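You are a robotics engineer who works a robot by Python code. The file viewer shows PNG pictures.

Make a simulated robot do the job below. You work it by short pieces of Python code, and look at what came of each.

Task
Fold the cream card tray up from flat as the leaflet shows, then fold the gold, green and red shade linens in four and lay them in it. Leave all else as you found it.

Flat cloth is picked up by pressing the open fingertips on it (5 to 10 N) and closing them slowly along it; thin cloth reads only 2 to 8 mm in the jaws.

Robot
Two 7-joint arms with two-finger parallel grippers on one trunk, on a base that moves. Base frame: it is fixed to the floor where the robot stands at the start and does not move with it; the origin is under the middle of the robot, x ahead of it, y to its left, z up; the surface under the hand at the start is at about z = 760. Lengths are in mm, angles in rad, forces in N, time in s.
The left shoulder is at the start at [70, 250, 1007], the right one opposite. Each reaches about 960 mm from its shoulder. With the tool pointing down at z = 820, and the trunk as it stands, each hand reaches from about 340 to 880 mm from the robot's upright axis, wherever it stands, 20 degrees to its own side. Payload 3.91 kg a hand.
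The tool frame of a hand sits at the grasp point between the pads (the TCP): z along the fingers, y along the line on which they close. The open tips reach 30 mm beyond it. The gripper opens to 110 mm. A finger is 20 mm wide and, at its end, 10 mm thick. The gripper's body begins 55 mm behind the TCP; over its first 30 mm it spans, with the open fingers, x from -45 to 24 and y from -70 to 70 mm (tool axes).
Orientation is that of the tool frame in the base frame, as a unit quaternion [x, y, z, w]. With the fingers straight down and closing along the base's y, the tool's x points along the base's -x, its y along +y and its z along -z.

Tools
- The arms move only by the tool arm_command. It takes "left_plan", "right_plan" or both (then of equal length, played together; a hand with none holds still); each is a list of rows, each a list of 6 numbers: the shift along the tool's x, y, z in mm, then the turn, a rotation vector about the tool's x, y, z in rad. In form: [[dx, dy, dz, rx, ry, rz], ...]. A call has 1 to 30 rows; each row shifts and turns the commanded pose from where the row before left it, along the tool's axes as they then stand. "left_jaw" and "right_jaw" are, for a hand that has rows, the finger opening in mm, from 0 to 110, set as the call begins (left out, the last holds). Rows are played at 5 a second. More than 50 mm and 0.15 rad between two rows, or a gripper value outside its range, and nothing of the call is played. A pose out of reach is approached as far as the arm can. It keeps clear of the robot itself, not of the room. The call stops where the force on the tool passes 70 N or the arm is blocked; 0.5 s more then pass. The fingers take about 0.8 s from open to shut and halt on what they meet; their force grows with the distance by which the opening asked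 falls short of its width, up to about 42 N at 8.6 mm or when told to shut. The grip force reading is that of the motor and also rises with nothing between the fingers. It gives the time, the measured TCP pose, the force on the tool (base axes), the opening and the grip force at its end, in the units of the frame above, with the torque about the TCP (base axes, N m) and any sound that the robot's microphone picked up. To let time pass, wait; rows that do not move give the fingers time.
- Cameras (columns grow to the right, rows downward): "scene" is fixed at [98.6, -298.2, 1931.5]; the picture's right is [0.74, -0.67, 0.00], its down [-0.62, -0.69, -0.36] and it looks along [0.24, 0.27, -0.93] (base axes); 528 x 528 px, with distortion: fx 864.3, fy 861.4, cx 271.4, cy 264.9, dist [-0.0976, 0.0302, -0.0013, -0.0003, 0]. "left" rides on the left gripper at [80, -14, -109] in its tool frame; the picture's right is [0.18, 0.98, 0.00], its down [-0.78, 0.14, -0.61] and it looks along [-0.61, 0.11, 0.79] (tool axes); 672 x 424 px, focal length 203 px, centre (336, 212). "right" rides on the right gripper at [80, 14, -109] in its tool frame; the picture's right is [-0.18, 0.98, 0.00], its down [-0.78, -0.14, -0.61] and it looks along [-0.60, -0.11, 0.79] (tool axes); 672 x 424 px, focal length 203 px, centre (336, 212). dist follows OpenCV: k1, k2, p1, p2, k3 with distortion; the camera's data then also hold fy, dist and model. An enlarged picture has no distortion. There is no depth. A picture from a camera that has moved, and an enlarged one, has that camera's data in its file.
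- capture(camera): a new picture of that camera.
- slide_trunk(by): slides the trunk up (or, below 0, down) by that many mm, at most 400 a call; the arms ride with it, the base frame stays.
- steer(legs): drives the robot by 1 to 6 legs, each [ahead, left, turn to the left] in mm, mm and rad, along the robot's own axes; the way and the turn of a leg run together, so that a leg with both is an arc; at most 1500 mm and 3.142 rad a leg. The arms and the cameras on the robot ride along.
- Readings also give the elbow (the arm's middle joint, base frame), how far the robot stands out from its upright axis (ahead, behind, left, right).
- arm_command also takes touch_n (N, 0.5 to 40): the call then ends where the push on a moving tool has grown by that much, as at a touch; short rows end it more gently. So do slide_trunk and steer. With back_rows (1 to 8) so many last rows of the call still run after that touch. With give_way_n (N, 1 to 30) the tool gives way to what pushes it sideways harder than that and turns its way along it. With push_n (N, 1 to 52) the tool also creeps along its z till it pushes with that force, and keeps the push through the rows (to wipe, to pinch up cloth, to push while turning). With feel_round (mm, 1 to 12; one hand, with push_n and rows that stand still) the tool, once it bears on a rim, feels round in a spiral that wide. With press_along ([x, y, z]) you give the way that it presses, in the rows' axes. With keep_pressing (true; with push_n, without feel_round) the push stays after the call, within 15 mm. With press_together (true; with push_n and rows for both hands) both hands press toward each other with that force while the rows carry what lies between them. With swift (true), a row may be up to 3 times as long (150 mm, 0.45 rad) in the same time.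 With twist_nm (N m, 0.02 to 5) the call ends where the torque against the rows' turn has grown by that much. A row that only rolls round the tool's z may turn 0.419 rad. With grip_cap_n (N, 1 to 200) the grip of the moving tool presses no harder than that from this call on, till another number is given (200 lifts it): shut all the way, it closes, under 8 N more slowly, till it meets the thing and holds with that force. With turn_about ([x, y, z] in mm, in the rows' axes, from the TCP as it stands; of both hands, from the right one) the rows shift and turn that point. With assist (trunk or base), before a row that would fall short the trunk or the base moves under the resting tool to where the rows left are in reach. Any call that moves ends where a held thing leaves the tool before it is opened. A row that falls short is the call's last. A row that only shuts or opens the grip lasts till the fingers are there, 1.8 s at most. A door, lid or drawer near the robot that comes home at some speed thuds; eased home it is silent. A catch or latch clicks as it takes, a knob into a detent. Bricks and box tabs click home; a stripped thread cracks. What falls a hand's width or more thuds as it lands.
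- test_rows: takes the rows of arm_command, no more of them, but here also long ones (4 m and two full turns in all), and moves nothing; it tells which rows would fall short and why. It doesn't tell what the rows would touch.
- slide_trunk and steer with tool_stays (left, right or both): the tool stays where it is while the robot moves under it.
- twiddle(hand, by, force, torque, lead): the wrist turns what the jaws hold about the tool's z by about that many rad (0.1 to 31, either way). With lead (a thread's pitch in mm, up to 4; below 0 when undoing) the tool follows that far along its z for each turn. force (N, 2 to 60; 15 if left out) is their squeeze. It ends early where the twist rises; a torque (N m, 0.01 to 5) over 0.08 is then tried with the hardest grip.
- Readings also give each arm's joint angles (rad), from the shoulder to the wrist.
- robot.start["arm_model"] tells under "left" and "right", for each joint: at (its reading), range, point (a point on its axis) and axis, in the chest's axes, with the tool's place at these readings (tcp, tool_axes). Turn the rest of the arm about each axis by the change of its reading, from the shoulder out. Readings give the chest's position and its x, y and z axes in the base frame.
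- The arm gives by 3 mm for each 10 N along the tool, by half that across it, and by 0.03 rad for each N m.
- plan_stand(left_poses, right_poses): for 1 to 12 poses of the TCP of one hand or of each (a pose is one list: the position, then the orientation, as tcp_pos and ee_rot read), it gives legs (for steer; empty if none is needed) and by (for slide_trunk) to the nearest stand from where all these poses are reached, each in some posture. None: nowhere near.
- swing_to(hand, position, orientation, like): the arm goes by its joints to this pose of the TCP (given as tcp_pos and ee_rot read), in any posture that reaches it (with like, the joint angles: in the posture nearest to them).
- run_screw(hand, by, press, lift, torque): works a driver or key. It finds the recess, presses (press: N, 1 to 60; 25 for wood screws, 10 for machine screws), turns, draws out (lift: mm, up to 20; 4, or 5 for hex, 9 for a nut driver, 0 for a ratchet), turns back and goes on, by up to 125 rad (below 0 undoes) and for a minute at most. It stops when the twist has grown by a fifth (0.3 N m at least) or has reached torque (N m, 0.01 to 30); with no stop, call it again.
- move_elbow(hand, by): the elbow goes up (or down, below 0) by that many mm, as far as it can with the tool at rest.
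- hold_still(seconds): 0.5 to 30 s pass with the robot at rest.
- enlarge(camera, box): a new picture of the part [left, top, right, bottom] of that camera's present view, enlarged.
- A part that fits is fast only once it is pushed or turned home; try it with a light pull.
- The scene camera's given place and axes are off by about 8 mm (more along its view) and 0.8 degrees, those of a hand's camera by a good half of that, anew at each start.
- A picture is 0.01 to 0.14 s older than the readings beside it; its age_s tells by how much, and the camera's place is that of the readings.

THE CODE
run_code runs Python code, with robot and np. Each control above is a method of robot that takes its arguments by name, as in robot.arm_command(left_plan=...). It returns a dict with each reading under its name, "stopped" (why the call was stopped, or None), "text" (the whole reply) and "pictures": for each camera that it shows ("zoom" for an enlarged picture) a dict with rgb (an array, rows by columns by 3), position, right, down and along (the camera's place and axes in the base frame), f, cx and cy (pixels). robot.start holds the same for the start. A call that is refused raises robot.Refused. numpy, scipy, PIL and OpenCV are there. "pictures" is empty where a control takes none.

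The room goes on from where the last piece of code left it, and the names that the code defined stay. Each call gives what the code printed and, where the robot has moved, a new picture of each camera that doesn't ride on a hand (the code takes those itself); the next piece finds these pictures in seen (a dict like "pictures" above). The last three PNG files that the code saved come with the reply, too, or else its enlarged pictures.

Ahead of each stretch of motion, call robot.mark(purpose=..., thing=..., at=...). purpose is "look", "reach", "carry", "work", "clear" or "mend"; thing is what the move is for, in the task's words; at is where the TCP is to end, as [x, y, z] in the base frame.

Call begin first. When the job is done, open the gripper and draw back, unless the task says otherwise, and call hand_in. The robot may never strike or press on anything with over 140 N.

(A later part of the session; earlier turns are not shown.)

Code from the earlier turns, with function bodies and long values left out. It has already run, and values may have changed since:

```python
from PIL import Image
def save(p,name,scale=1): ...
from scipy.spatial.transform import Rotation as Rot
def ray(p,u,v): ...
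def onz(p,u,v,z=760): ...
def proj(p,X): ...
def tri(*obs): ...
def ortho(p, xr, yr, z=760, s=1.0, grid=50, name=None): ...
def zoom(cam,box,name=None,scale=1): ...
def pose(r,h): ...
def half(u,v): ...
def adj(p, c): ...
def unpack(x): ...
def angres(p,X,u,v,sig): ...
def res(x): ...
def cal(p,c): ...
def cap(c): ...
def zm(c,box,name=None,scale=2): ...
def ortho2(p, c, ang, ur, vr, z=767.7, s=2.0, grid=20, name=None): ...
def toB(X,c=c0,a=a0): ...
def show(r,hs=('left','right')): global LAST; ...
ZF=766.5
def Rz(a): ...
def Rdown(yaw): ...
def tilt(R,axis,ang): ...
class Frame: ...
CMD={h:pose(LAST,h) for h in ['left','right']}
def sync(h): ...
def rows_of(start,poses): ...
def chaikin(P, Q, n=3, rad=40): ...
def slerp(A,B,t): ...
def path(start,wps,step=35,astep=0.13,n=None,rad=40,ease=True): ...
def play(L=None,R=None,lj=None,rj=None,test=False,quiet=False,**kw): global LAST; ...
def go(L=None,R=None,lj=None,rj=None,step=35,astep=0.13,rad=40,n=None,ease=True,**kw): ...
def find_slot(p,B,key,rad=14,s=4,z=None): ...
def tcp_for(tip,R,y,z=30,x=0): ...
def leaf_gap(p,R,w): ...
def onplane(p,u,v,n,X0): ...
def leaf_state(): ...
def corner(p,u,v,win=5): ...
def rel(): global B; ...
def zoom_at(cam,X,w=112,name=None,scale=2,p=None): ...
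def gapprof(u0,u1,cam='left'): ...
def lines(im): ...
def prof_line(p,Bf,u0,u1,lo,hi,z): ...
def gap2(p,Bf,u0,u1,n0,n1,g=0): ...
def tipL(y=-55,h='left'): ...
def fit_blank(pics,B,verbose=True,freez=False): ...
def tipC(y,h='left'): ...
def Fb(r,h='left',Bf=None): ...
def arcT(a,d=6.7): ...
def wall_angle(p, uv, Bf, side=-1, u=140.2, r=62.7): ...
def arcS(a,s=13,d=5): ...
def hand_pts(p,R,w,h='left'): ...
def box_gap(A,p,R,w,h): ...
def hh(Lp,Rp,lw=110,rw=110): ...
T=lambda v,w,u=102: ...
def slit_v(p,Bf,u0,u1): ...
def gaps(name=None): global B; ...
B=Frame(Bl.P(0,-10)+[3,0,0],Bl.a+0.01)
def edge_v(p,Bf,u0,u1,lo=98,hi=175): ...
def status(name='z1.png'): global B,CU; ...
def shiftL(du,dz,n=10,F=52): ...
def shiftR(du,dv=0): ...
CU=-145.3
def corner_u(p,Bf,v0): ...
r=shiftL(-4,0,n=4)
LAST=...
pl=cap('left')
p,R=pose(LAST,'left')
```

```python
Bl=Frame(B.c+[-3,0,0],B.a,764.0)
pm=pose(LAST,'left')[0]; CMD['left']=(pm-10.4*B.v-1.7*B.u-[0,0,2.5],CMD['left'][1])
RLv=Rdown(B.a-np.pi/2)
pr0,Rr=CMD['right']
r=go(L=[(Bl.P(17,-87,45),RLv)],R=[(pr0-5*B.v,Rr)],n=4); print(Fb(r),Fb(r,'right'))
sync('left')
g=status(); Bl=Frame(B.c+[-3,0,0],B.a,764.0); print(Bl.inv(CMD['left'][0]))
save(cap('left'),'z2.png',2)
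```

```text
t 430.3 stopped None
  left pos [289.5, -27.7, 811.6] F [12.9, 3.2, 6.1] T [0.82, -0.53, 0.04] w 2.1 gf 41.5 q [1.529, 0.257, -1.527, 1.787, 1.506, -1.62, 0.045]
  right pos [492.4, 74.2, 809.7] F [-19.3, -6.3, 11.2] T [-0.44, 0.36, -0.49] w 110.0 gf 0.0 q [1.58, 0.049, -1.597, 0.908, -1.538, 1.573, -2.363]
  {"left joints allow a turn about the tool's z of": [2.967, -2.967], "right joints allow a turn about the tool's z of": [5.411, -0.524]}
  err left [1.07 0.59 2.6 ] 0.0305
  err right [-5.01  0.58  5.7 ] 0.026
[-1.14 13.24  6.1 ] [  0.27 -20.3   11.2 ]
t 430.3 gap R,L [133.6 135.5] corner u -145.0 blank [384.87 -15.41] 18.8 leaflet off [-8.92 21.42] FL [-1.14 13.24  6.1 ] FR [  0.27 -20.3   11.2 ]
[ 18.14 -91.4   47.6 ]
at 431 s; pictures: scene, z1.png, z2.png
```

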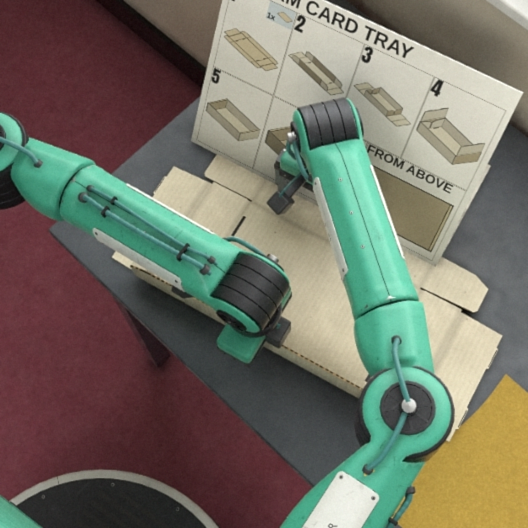

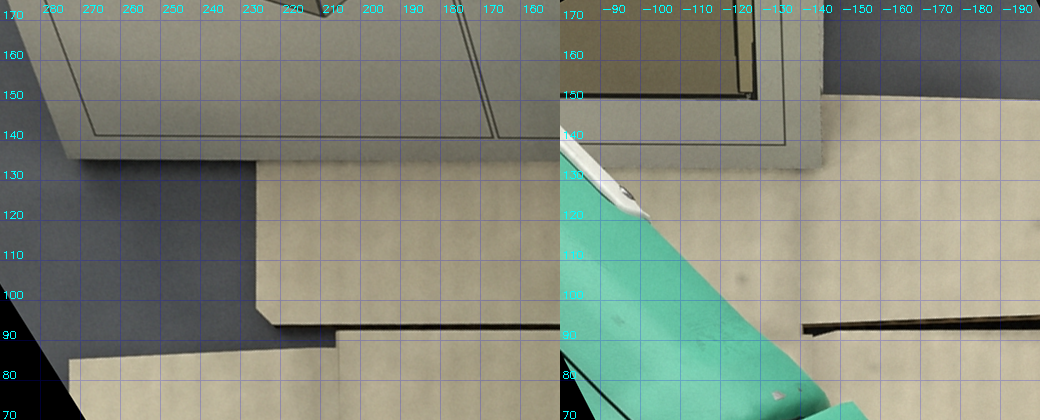

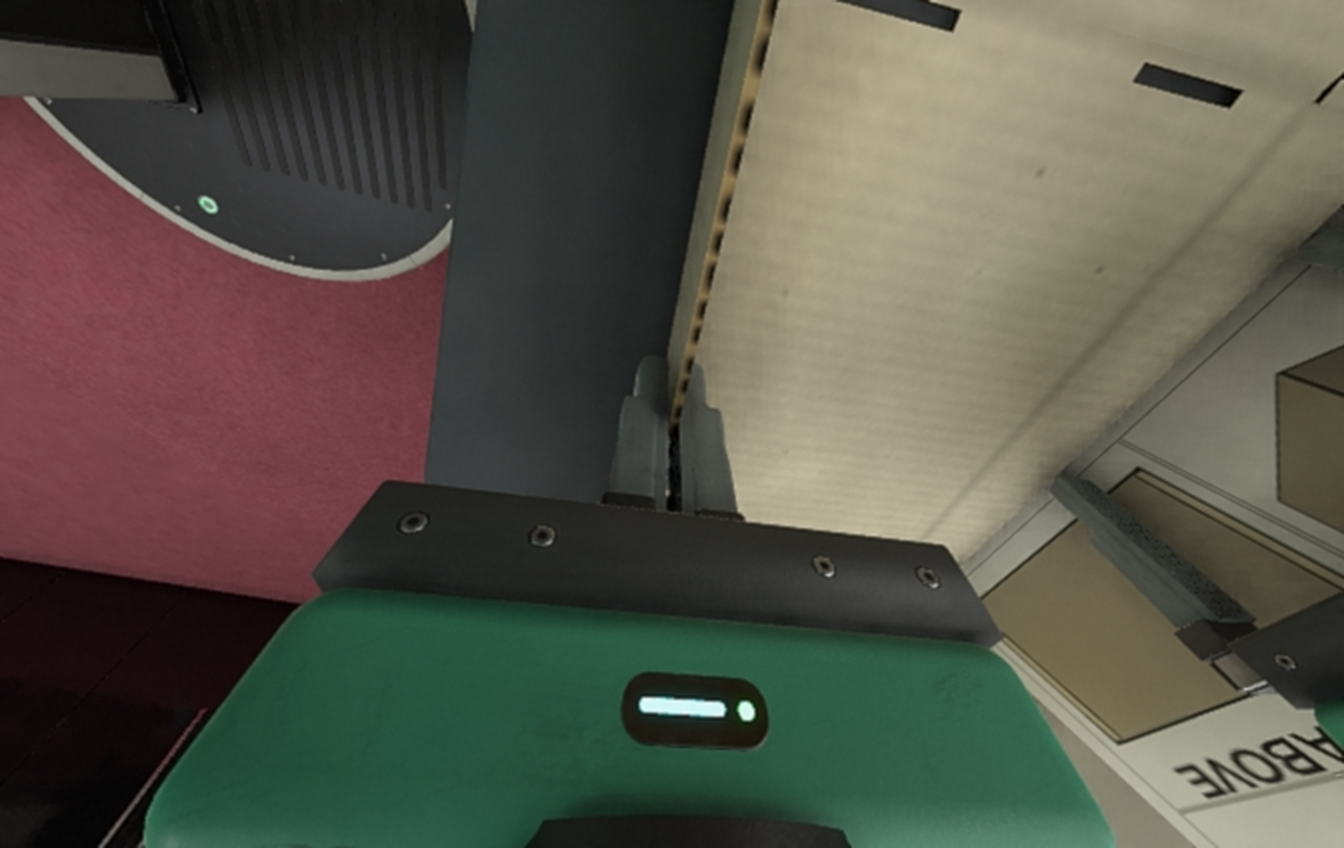

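```python
CMD['left']=(pose(LAST,'left')[0]-np.array([1.07,0.59,2.6]),RLv)
Rt=tilt(RLv,B.u,0.10)
tp=Bl.P(17,-88,2.5)
pr0,Rr=CMD['right']
r=go(L=[(tcp_for(tp,Rt,0),Rt)],R=[(pr0-4*B.v,Rr)],lj=15,n=5); print(Fb(r),Fb(r,'right'))
r=play(L=[CMD['left']],lj=0); print(Fb(r),Fb(r,'right'))
pl0=CMD['left'][0]; pr0=CMD['right'][0]
r=go(L=[(pl0-25*B.v,Rt)],R=[(pr0+8*B.v,Rr)],n=6); print(Fb(r),Fb(r,'right'))
save(cap('left'),'z2.png',2)
```

```text
t 434.6 stopped None
  left pos [293.7, -27.4, 798.6] F [2.8, 1.6, 6.7] T [0.08, -0.2, 0.04] w 16.0 gf 3.9 q [1.489, 0.255, -1.51, 1.719, 1.585, -1.623, -0.023]
  right pos [494.3, 73.2, 804.1] F [-0.5, -0.3, -0.5] T [0.04, -0.06, 0.02] w 110.0 gf 0.1 q [1.574, 0.068, -1.599, 0.941, -1.55, 1.548, -2.36]
  {"left joints allow a turn about the tool's z of": [2.967, -2.967], "right joints allow a turn about the tool's z of": [5.411, -0.524]}
  err left [-2.22 -0.68  2.25] 0.0098
  err right [0.68 0.87 0.1 ] 0.0057
[0.61 3.17 6.7 ] [-0.12 -0.57 -0.5 ]
t 439.8 stopped None
  left pos [294.7, -26.9, 797.6] F [6.8, 2.1, 2.8] T [0.03, -0.37, 0.03] w 5.7 gf 6.4 q [1.487, 0.257, -1.511, 1.723, 1.574, -1.618, -0.017]
  {'left_mean force': [7.1, 2.24, 3.87], 'right_mean force': [-5.44, -2.15, 2.54], "left joints allow a turn about the tool's z of": [2.967, -2.967]}
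  err left [-1.22 -0.18  1.25] 0.0183
[-0.2   7.11  2.8 ] [-0.31 -5.92  2.8 ]
t 441.3 stopped None
  left pos [283.7, -28.0, 799.0] F [47.9, 17.2, 0.7] T [0.58, -1.82, -0.17] w 6.4 gf 32.8 q [1.496, 0.264, -1.531, 1.782, 1.527, -1.604, 0.042]
  right pos [490.1, 76.0, 814.4] F [-40.8, -13.5, 24.0] T [-0.67, 0.83, -0.67] w 110.0 gf 0.1 q [1.581, 0.04, -1.595, 0.892, -1.525, 1.592, -2.367]
  {"left joints allow a turn about the tool's z of": [2.967, -2.967], "right joints allow a turn about the tool's z of": [5.411, -0.524]}
  err left [11.45  6.77  2.65] 0.0773
  err right [-11.09   1.1   10.4 ] 0.0444
[ 0.84 50.89  0.7 ] [  0.37 -42.97  24.  ]
at 441 s; pictures: scene, z2.png
```

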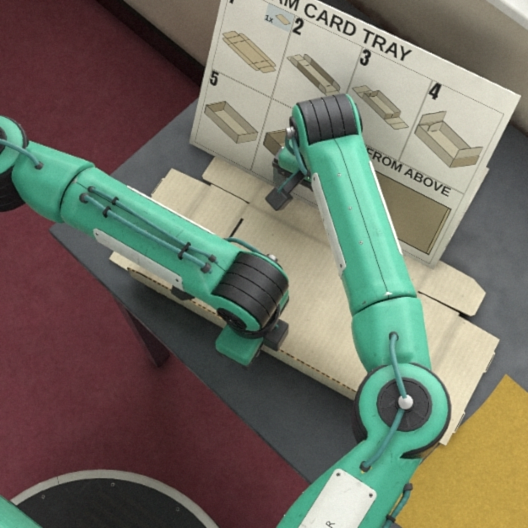

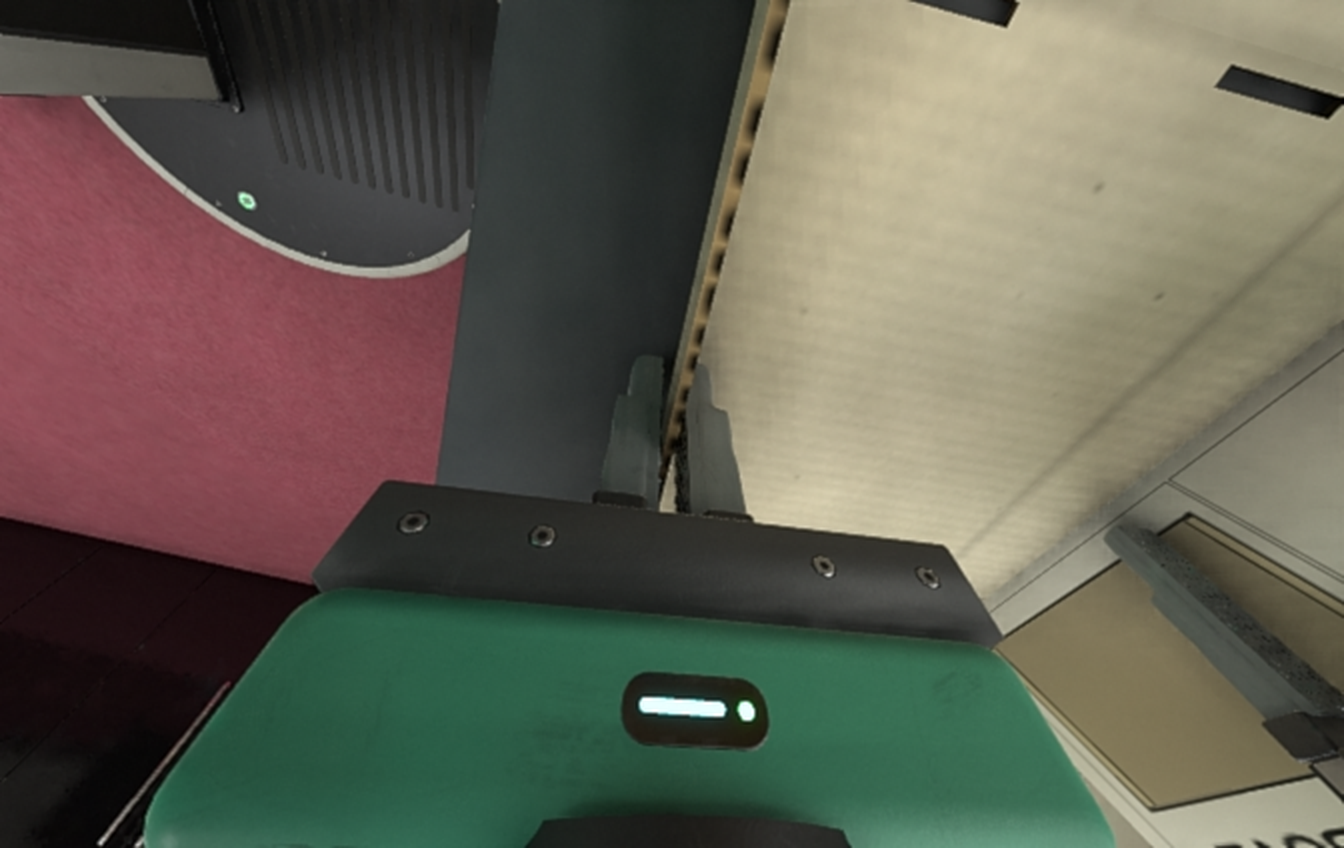

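```python
def pull(F=52,**k):
    R=CMD['left'][1]; d=R.T@(-B.v)
    return play(L=[CMD['left']]*3,push_n=F,press_along=[float(x) for x in d],keep_pressing=True,quiet=True,**k)
r=pull(lj=0); print(r['left_grip_width'],r['left_grip_force'])
for i in range(4):
    LAST=robot.hold_still(seconds=30); g=status(); print('   grip',LAST['left_grip_width'],LAST['left_grip_force'],LAST['left_tcp_pos'])
    if LAST['stopped'] or LAST['left_grip_width']>9: break
```

```text
6.4 32.5
Traceback (most recent call last):
  File "code58", line 7, in <module>
    LAST=robot.hold_still(seconds=30); g=status(); print('   grip',LAST['left_grip_width'],LAST['left_grip_force'],LAST['left_tcp_pos'])
                                         ~~~~~~^^
  File "code53", line 18, in status
    cu=corner_u(a,B,g[0])
  File "code54", line 4, in corner_u
    im=ortho2(p,Bf.c,Bf.a,(-175,-100),(v0+2,v0+4.5),z=ZF+4,s=10,grid=0).astype(float)
       ~~~~~~^^^^^^^^^^^^^^^^^^^^^^^^^^^^^^^^^^^^^^^^^^^^^^^^^^^^^^^^^^
  File "code8", line 9, in ortho2
    vs=np.arange(vr[1],vr[0],-1/s); us=np.arange(ur[1],ur[0],-1/s)
ValueError: arange: cannot compute length
at 475 s; pictures: scene, 312_zoom.png, 313_zoom.png, 314_zoom.png
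```

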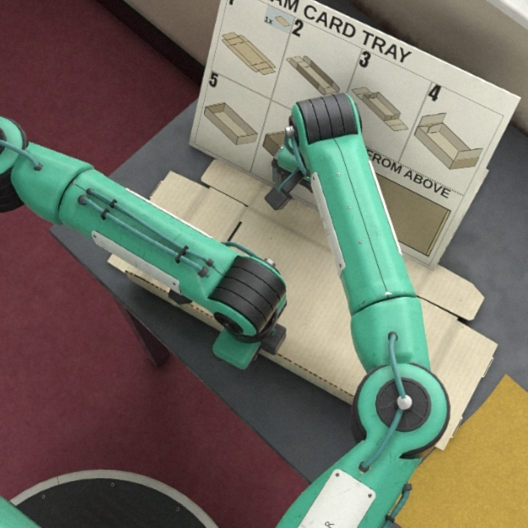

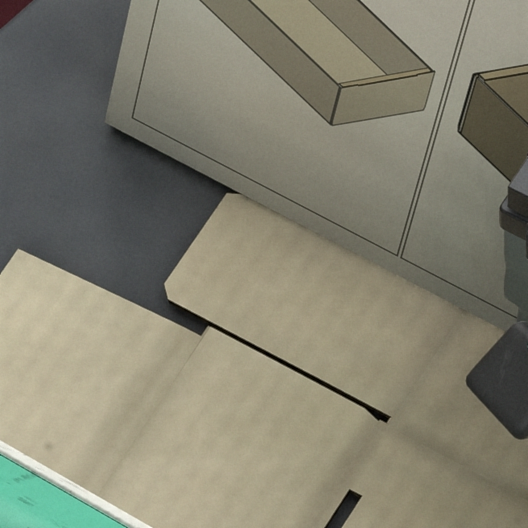

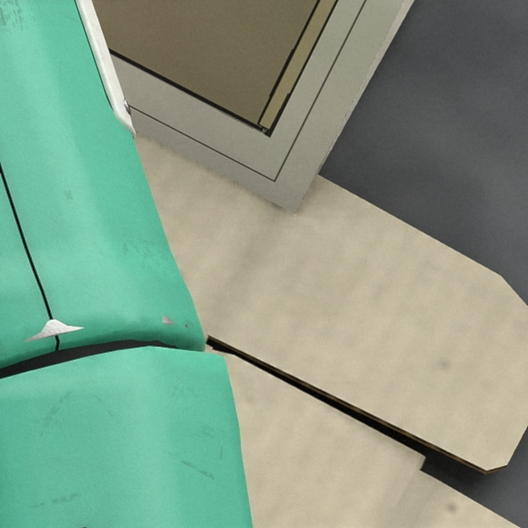

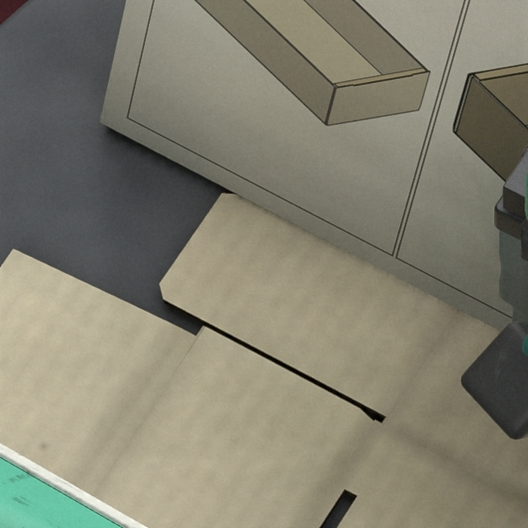

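```python
def flap_edge(p,Bf,u0,u1):
    im=ortho2(p,Bf.c,Bf.a,(u0,u1),(80,104),s=10,grid=0).astype(float).mean(2).mean(1)[::-1]
    ref=np.median(im[:30]); return 80+np.argmax(im<ref*0.6)/10
def status(name='z1.png'):
    global B
    s=cap('scene'); q=find_slot(zoom_at('scene',B.P(136,48),70,p=s),B,'LF')
    if q is not None: B=Frame(B.P(B.inv(q)[0]-136.3,B.inv(q)[1]-48.55),B.a)
    a=zoom_at('scene',B.P(-165,125),100,p=s); b=zoom_at('scene',B.P(200,125),110,p=s)
    for k in range(2):
        va=flap_edge(a,B,-200,-185)-92.6; vb=flap_edge(b,B,185,200)-92.6
        B=Frame(B.P(0,(va+vb)/2),B.a-(vb-va)/385)
    g=np.array([edge_v(a,B,-143,-135,lo=122),edge_v(b,B,150,165,lo=122)])
    Image.fromarray(np.hstack([ortho2(b,B.c,B.a,(140,290),(70,180),s=4,grid=10),ortho2(a,B.c,B.a,(-220,-110),(70,180),s=4,grid=10)])).save(name)
    LFc=B.P(-145+209,g[0]+(g[1]-g[0])*0.68+82)
    print('t',LAST['t'],'gap R,L',g,'blank',B.c[:2],round(np.degrees(B.a),1),'leaflet off',LFc[:2]-[578.3,93.6],'FL',Fb(LAST),'FR',Fb(LAST,'right'),'grip',LAST['left_grip_width'],LAST['left_grip_force'])
    return g
B=Frame([376,-17.5],np.radians(18.6))
g=status()
for i in range(3):
    LAST=robot.hold_still(seconds=25); g=status()
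    if LAST['stopped'] or LAST['left_grip_width']>9 or g.max()>146: break
```

```text
t 474.2 gap R,L [138.6 138.2] blank [373.3  -18.65] 18.2 leaflet off [-15.78  17.5 ] FL [ 2.4  50.36  1.  ] FR [  0.43 -47.18  26.2 ] grip 6.4 32.7
t 502.3 gap R,L [142.9 140.2] blank [369.71 -19.55] 17.9 leaflet off [-16.06  16.41] FL [ 6.38 50.13  1.  ] FR [  0.22 -48.73  27.3 ] grip 6.4 32.9
t 527.9 gap R,L [125.1 148.2] blank [345.74 -27.31] 17.9 leaflet off [-40.28   8.57] FL [ 2.28 -0.49  2.  ] FR [-0.22 -0.29 -0.7 ] grip 2.8 42.2
at 528 s; pictures: scene, z1.png
```

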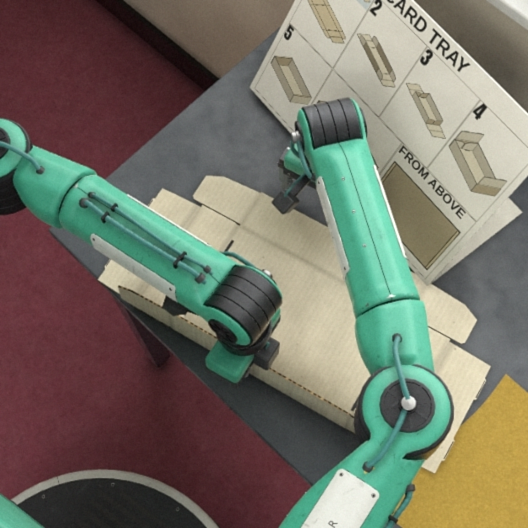

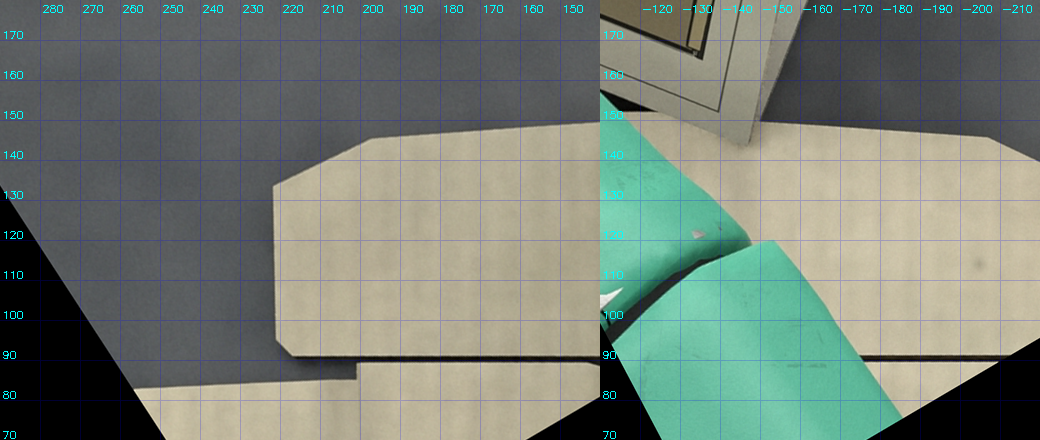

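```python
show(LAST)
pr=cap('right'); save(pr,'z1.png',2)
B=Frame([343,-27.5],np.radians(17.9))
Br=fit_blank([pr],B,freez=True)
q=zoom_at('right',B.P(-140,150,2),130,'z2.png',p=pr)
zm('scene',[380,200,500,320],'z3.png');
```

```text
t 527.9 stopped None
  left pos [253.9, -40.5, 797.6] F [-1.2, 2.0, 2.0] T [-1.24, -0.4, 0.17] w 2.8 gf 42.2 q [1.477, 0.26, -1.515, 1.833, 1.583, -1.611, 0.082]
  right pos [501.4, 75.6, 804.0] F [-0.2, -0.3, -0.7] T [0.03, -0.01, 0.0] w 110.0 gf 0.1 q [1.571, 0.047, -1.6, 0.89, -1.552, 1.545, -2.389]
  {'left_mean force': [35.13, 12.66, 2.07], 'left_still pressing with': 52, 'right_mean force': [-34.92, -11.48, 20.49]}
too few slots []
at 532 s; pictures: z1.png, z2.png, z3.png
```

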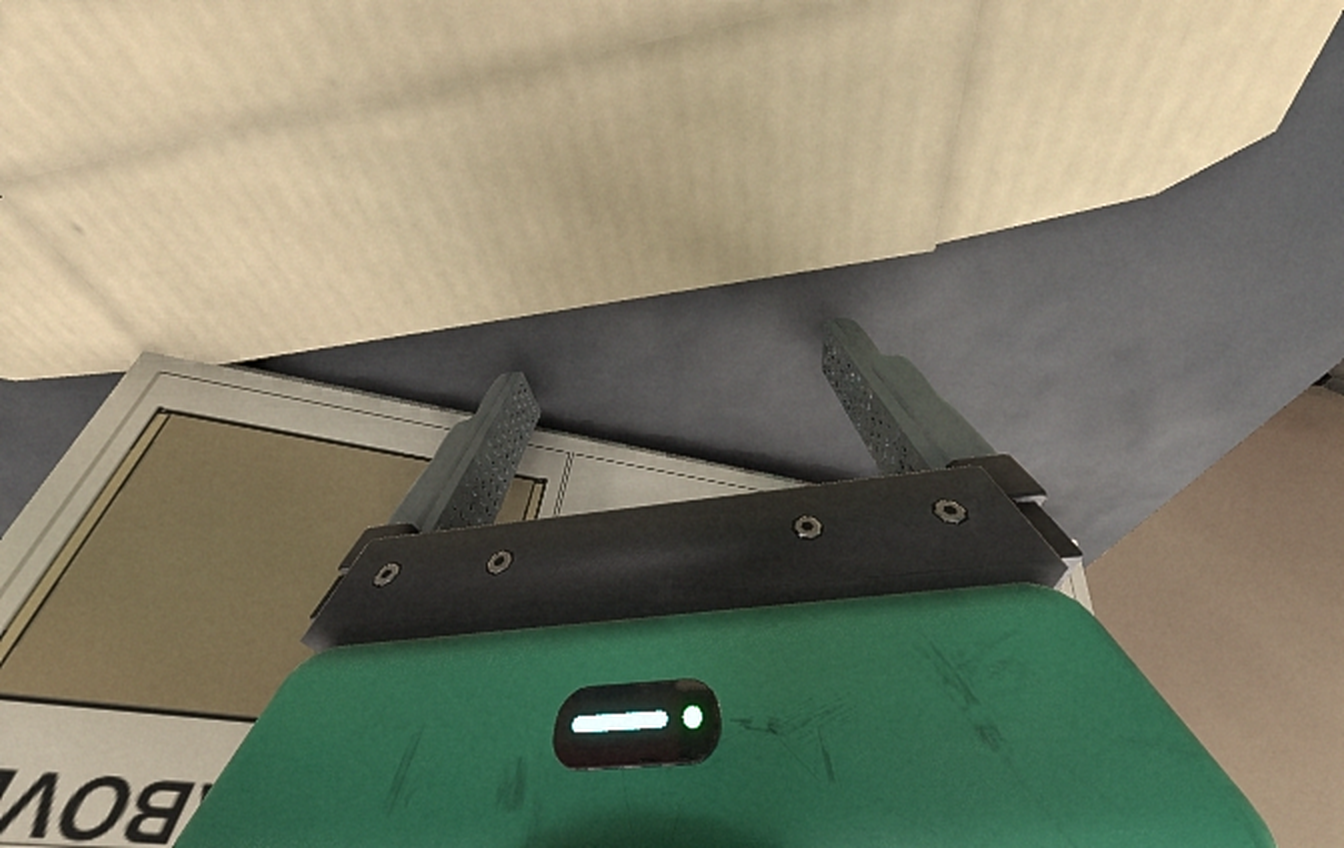

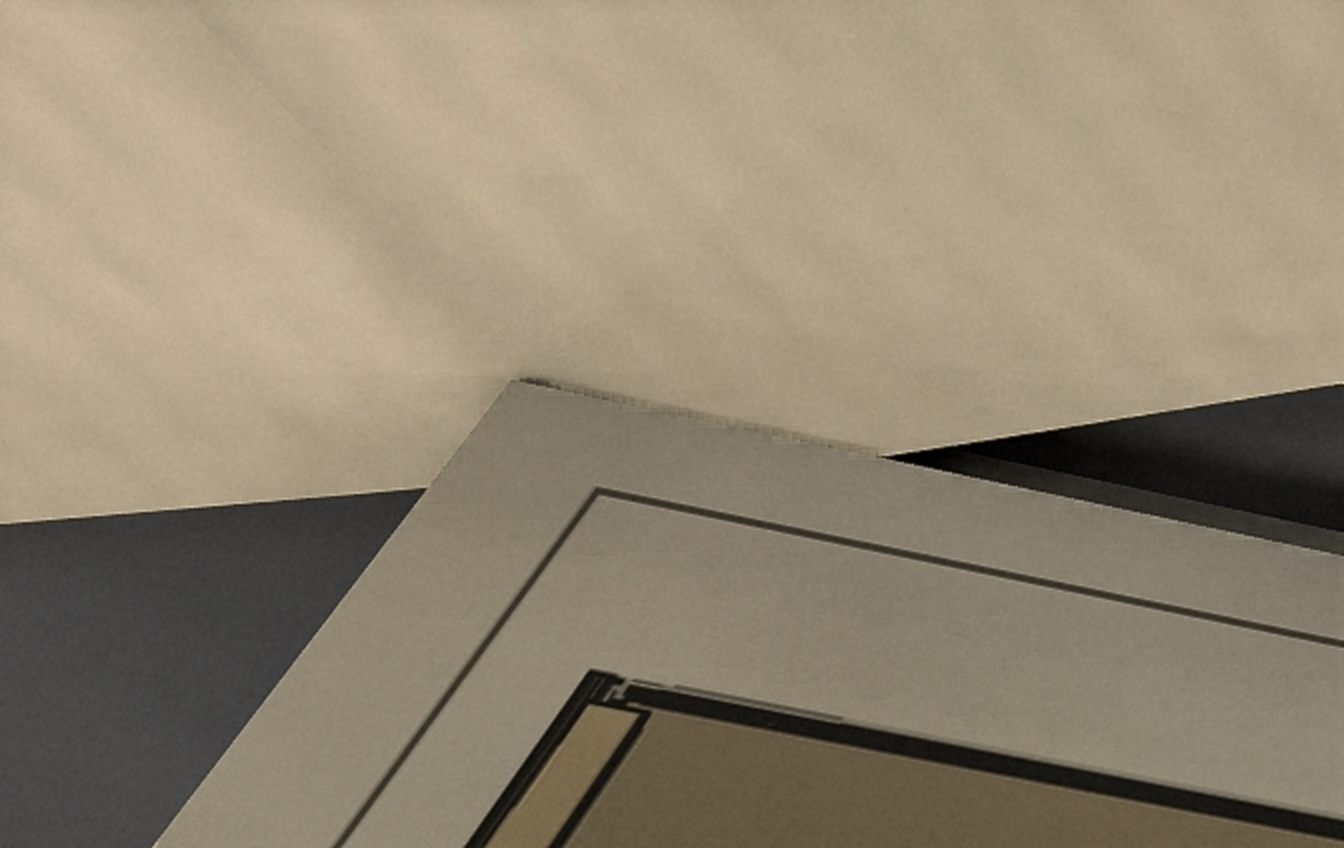

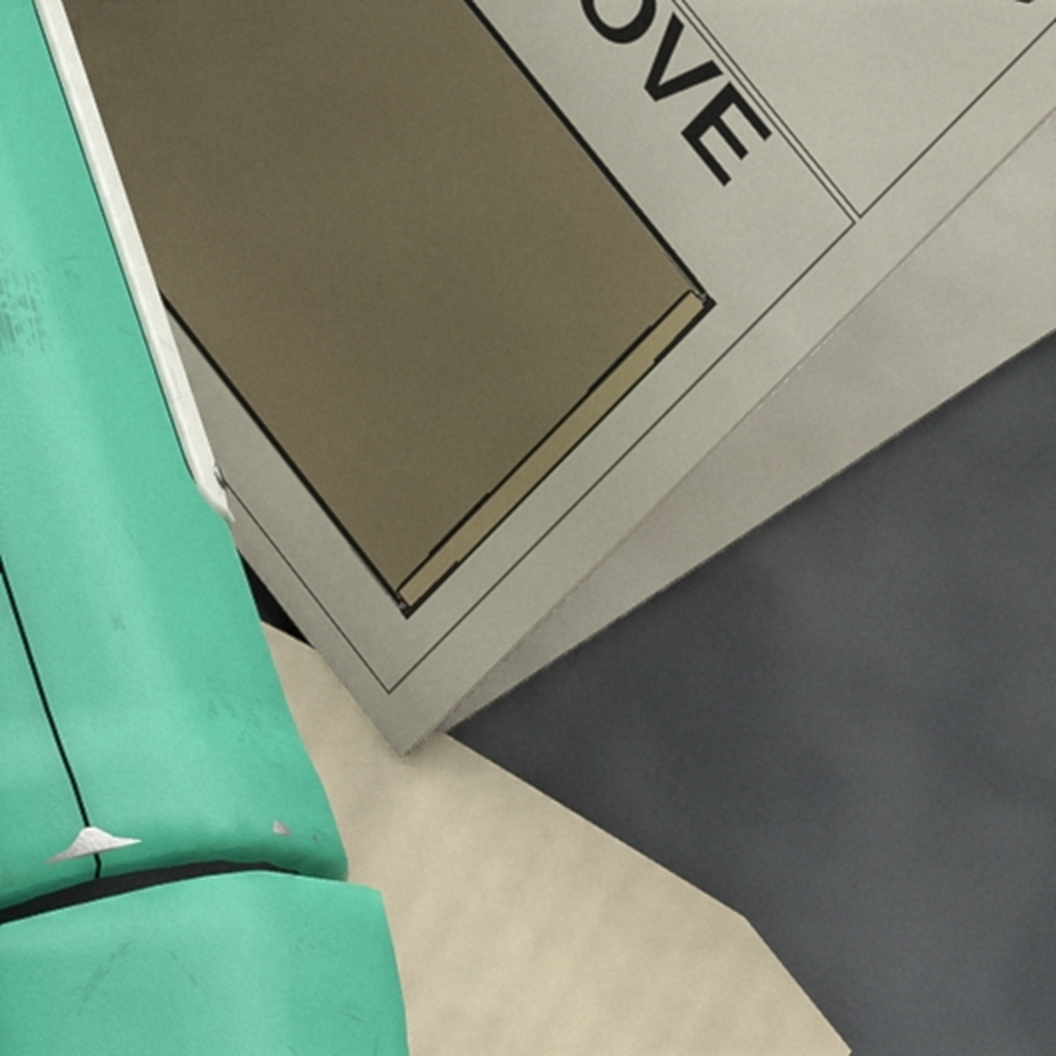

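```python
for z in (767,769,771):
    A=onz(q,*half(514,380),z=z); Bp=onz(pr,*half(810,480),z=z); d=Bp-A; print(z,A,np.degrees(np.arctan2(-d[0],d[1])))
s=cap('scene'); sz=zm('scene',[380,200,500,320]); sl=zm('scene',[225,40,325,140],'z1.png')
A_s=onz(sz,*half(406,755),z=767.5); print(A_s)
print(onz(s,250,88,z=767.5))
```

```text
767 [ 527.08 -126.01  767.  ] -6.175135083248617
769 [ 525.62 -123.36  769.  ] -6.175418148176014
771 [ 524.16 -120.7   771.  ] -6.175709389765278
[ 526.99 -122.14  767.5 ]
[555.41 297.95 767.5 ]
at 535 s; pictures: z1.png
```

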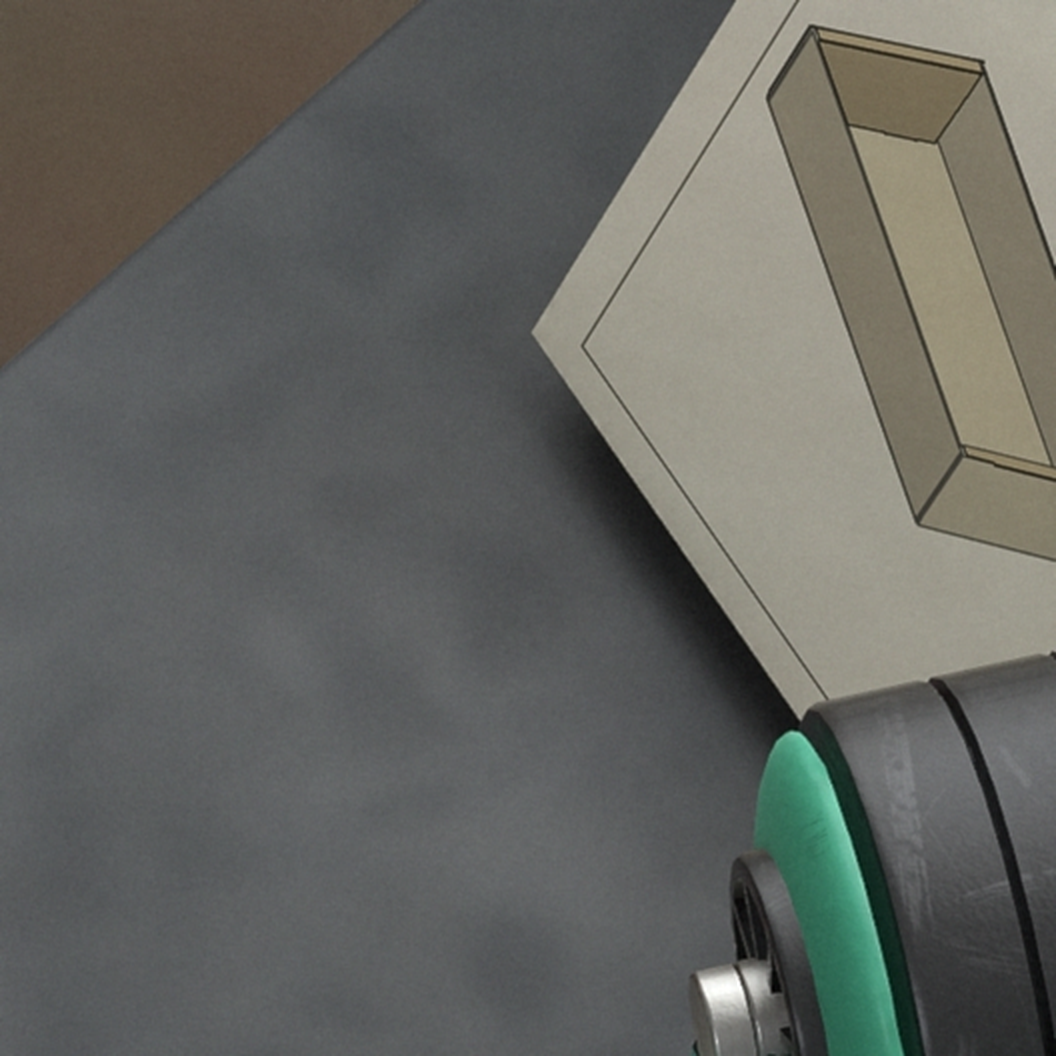

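```python
sw=zm('scene',[180,160,290,270],'z1.png')
pl=cap('left'); save(pl,'z2.png',2)
p,R=pose(LAST,'left'); print(Rot.from_matrix(R@CMD['left'][1].T).as_rotvec()@np.array([B.u,B.v,B.w]).T)
zoom_at('right',np.array([552,296,770]),120,'z3.png',p=pr);
```

```text
[-0.   -0.01 -0.01]
at 539 s; pictures: z1.png, z2.png, z3.png
```

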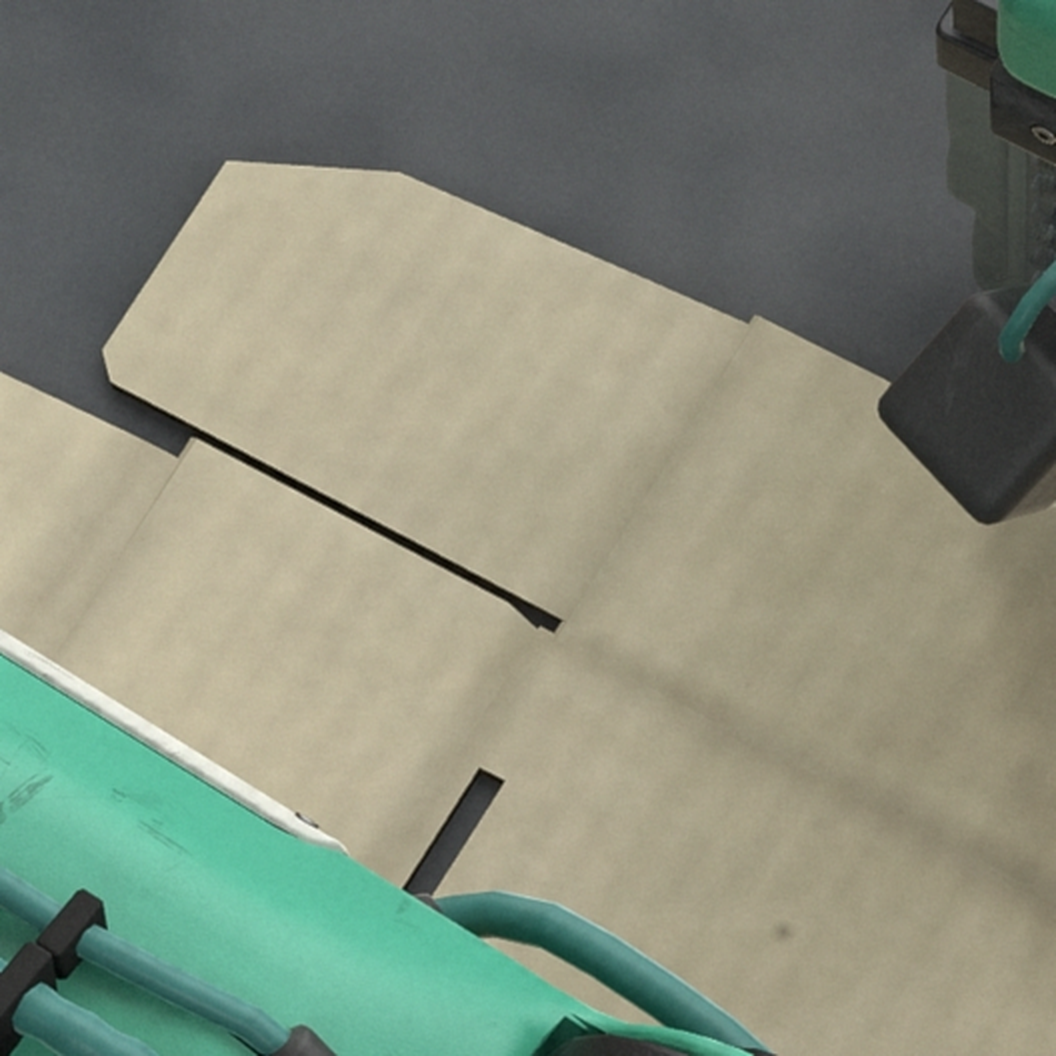

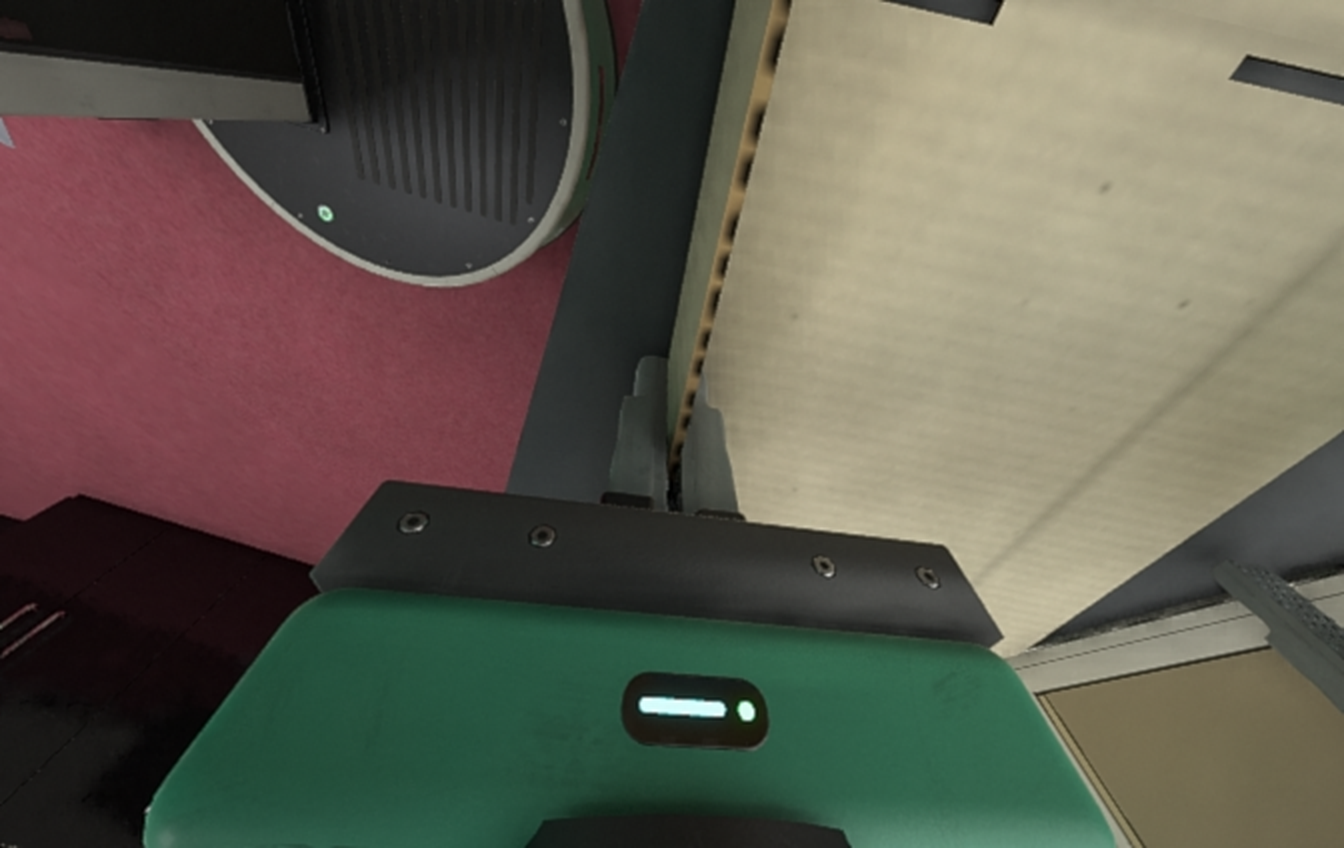

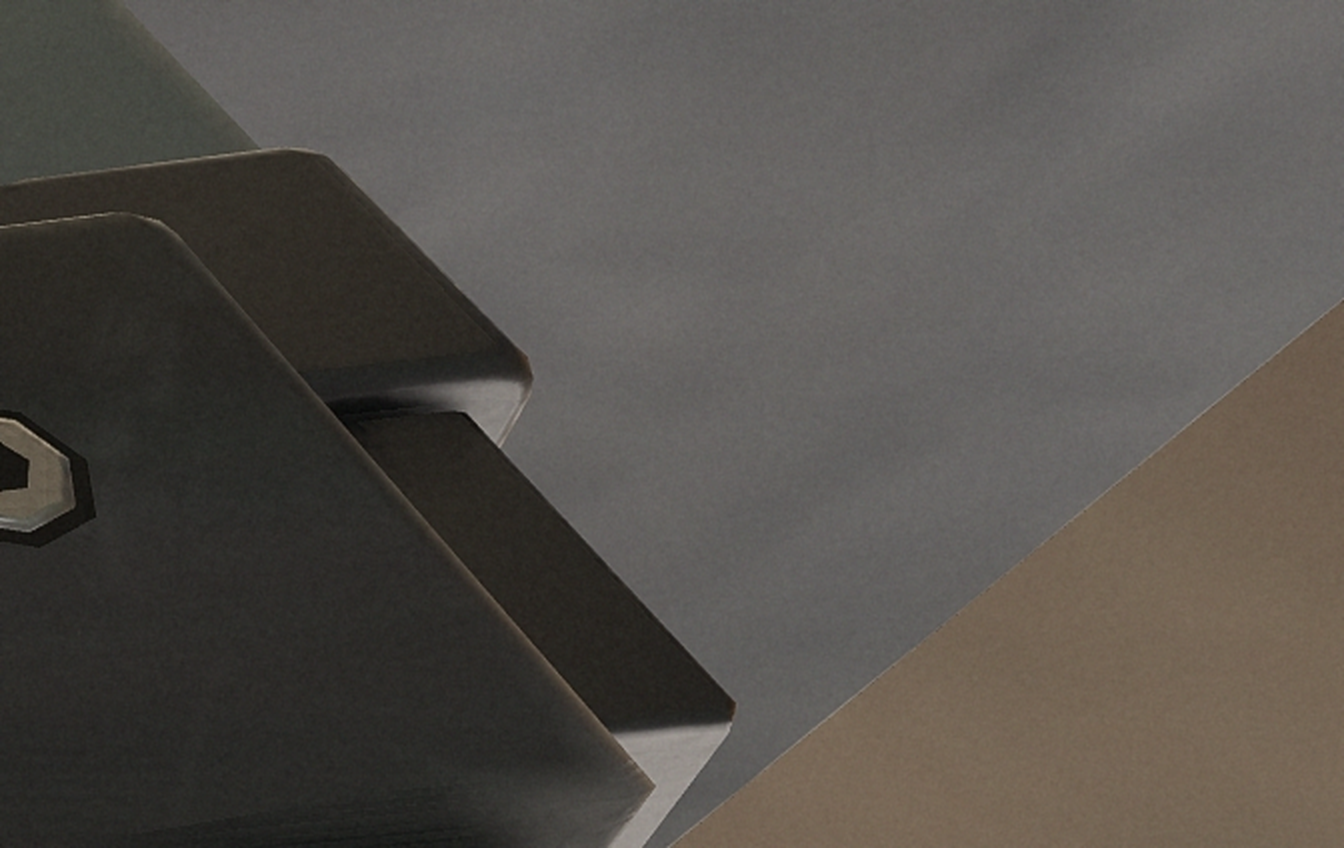

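```python
for nm,a,b in [('wLF',(755,316),(935,249)),('eLF4',(399,172),(1156,194)),('eLF3',(227,161),(1277,131))]:
    X,e=tri((sw,*half(*a)),(pr,*half(*b))); print(nm,X,e)
print(onz(sw,*half(561,621),z=766.5),onz(sw,*half(755,316),z=766.5))
print(tri((sz,*half(406,755)),(q,*half(514,380))),tri((sz,*half(389,692)),(q,*half(597,489))),tri((sz,*half(407,618)),(q,*half(593,671))))
print(tri((sz,*half(389,692)),(q,*half(597,489)),(pl,*half(1012,670))))
```

```text
wLF [442.29 145.87 781.18] [1.7, 1.7]
eLF4 [418.93 204.05 776.16] [2.1, 2.1]
eLF3 [400.62 224.52 774.65] [2.5, 2.5]
[388.27 131.13 766.5 ] [445.03 150.49 766.5 ]
(array([ 525.7 , -122.6 ,  769.67]), [0.5, 0.5]) (array([ 529.5 , -113.81,  775.93]), [0.1, 0.1]) (array([ 536.86, -108.33,  787.03]), [0.1, 0.1])
(array([ 530.86, -110.29,  773.42]), [3.1, 4.5, 6.8])
at 539 s; pictures: none, as the robot has not moved
```

```python
sync('left'); sync('right')
Bl=Frame(pose(LAST,'left')[0]-0*B.u,np.radians(17.3),764.0)
pl_t=pose(LAST,'left')[0]+pose(LAST,'left')[1]@[0,0,30]
Bl=Frame(pl_t-17*Bl.u+91.5*Bl.v,Bl.a,764.0); print(Bl.c)
RLv=Rdown(Bl.a-np.pi/2)
L2=Frame([525.7,-122.6],np.radians(-3.6),768.5)
Rr=Rdown(L2.a)
pR=L2.P(3,-17,42)
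sR=path(CMD['right'],[(L2.P(120,-36,52),slerp(CMD['right'][1],Rr,0.5)),(pR,Rr)],step=25,n=10)
sL=path(CMD['left'],[(Bl.P(17,-94,35),RLv)],n=3)
sL+=path(sL[-1],[(Bl.P(-48,-94,35),RLv)],n=len(sR)-3)
c=[hh(a,b,58,60) for a,b in zip(sL,sR)]; print(c)
t=play(L=sL,R=sR,test=True)
if min(c)>8 and 'every row' in t['text']:
    robot.mark(purpose='mend',thing='cream card tray (wedged in the leaflet)',at=list(sL[-1][0]))
    r=play(L=sL,R=sR,lj=58,rj=0)
    pl=cap('left'); save(pl,'z1.png',2); pr=cap('right'); save(pr,'z2.png',2); q=zoom_at('right',L2.P(0,0,0),130,'z3.png',p=pr)
```

```text
[343.62 -30.6  764.  ]
[87, 88, 85, 79, 74, 70, 67, 63, 60, 59]
every row is in reach
t 542.1 stopped None
  left pos [269.1, -104.9, 796.5] F [-0.1, 0.2, 2.5] T [-0.08, -0.05, 0.0] w 58.1 gf 0.0 q [1.501, 0.087, -1.545, 1.733, 1.503, -1.611, 0.14]
  right pos [509.7, -119.4, 809.7] F [-0.2, -0.4, -0.7] T [0.05, -0.01, 0.01] w 0.0 gf 27.1 q [1.599, 0.527, -1.625, 1.354, -1.545, 1.531, -2.012]
  {"left joints allow a turn about the tool's z of": [3.142, -2.967], "right joints allow a turn about the tool's z of": [5.061, -0.873]}
  err left [ 0.96 -0.51 -2.5 ] 0.0096
  err right [ 0.78 -0.86 -0.8 ] 0.0053
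at 542 s; pictures: scene, z1.png, z2.png, z3.png
```

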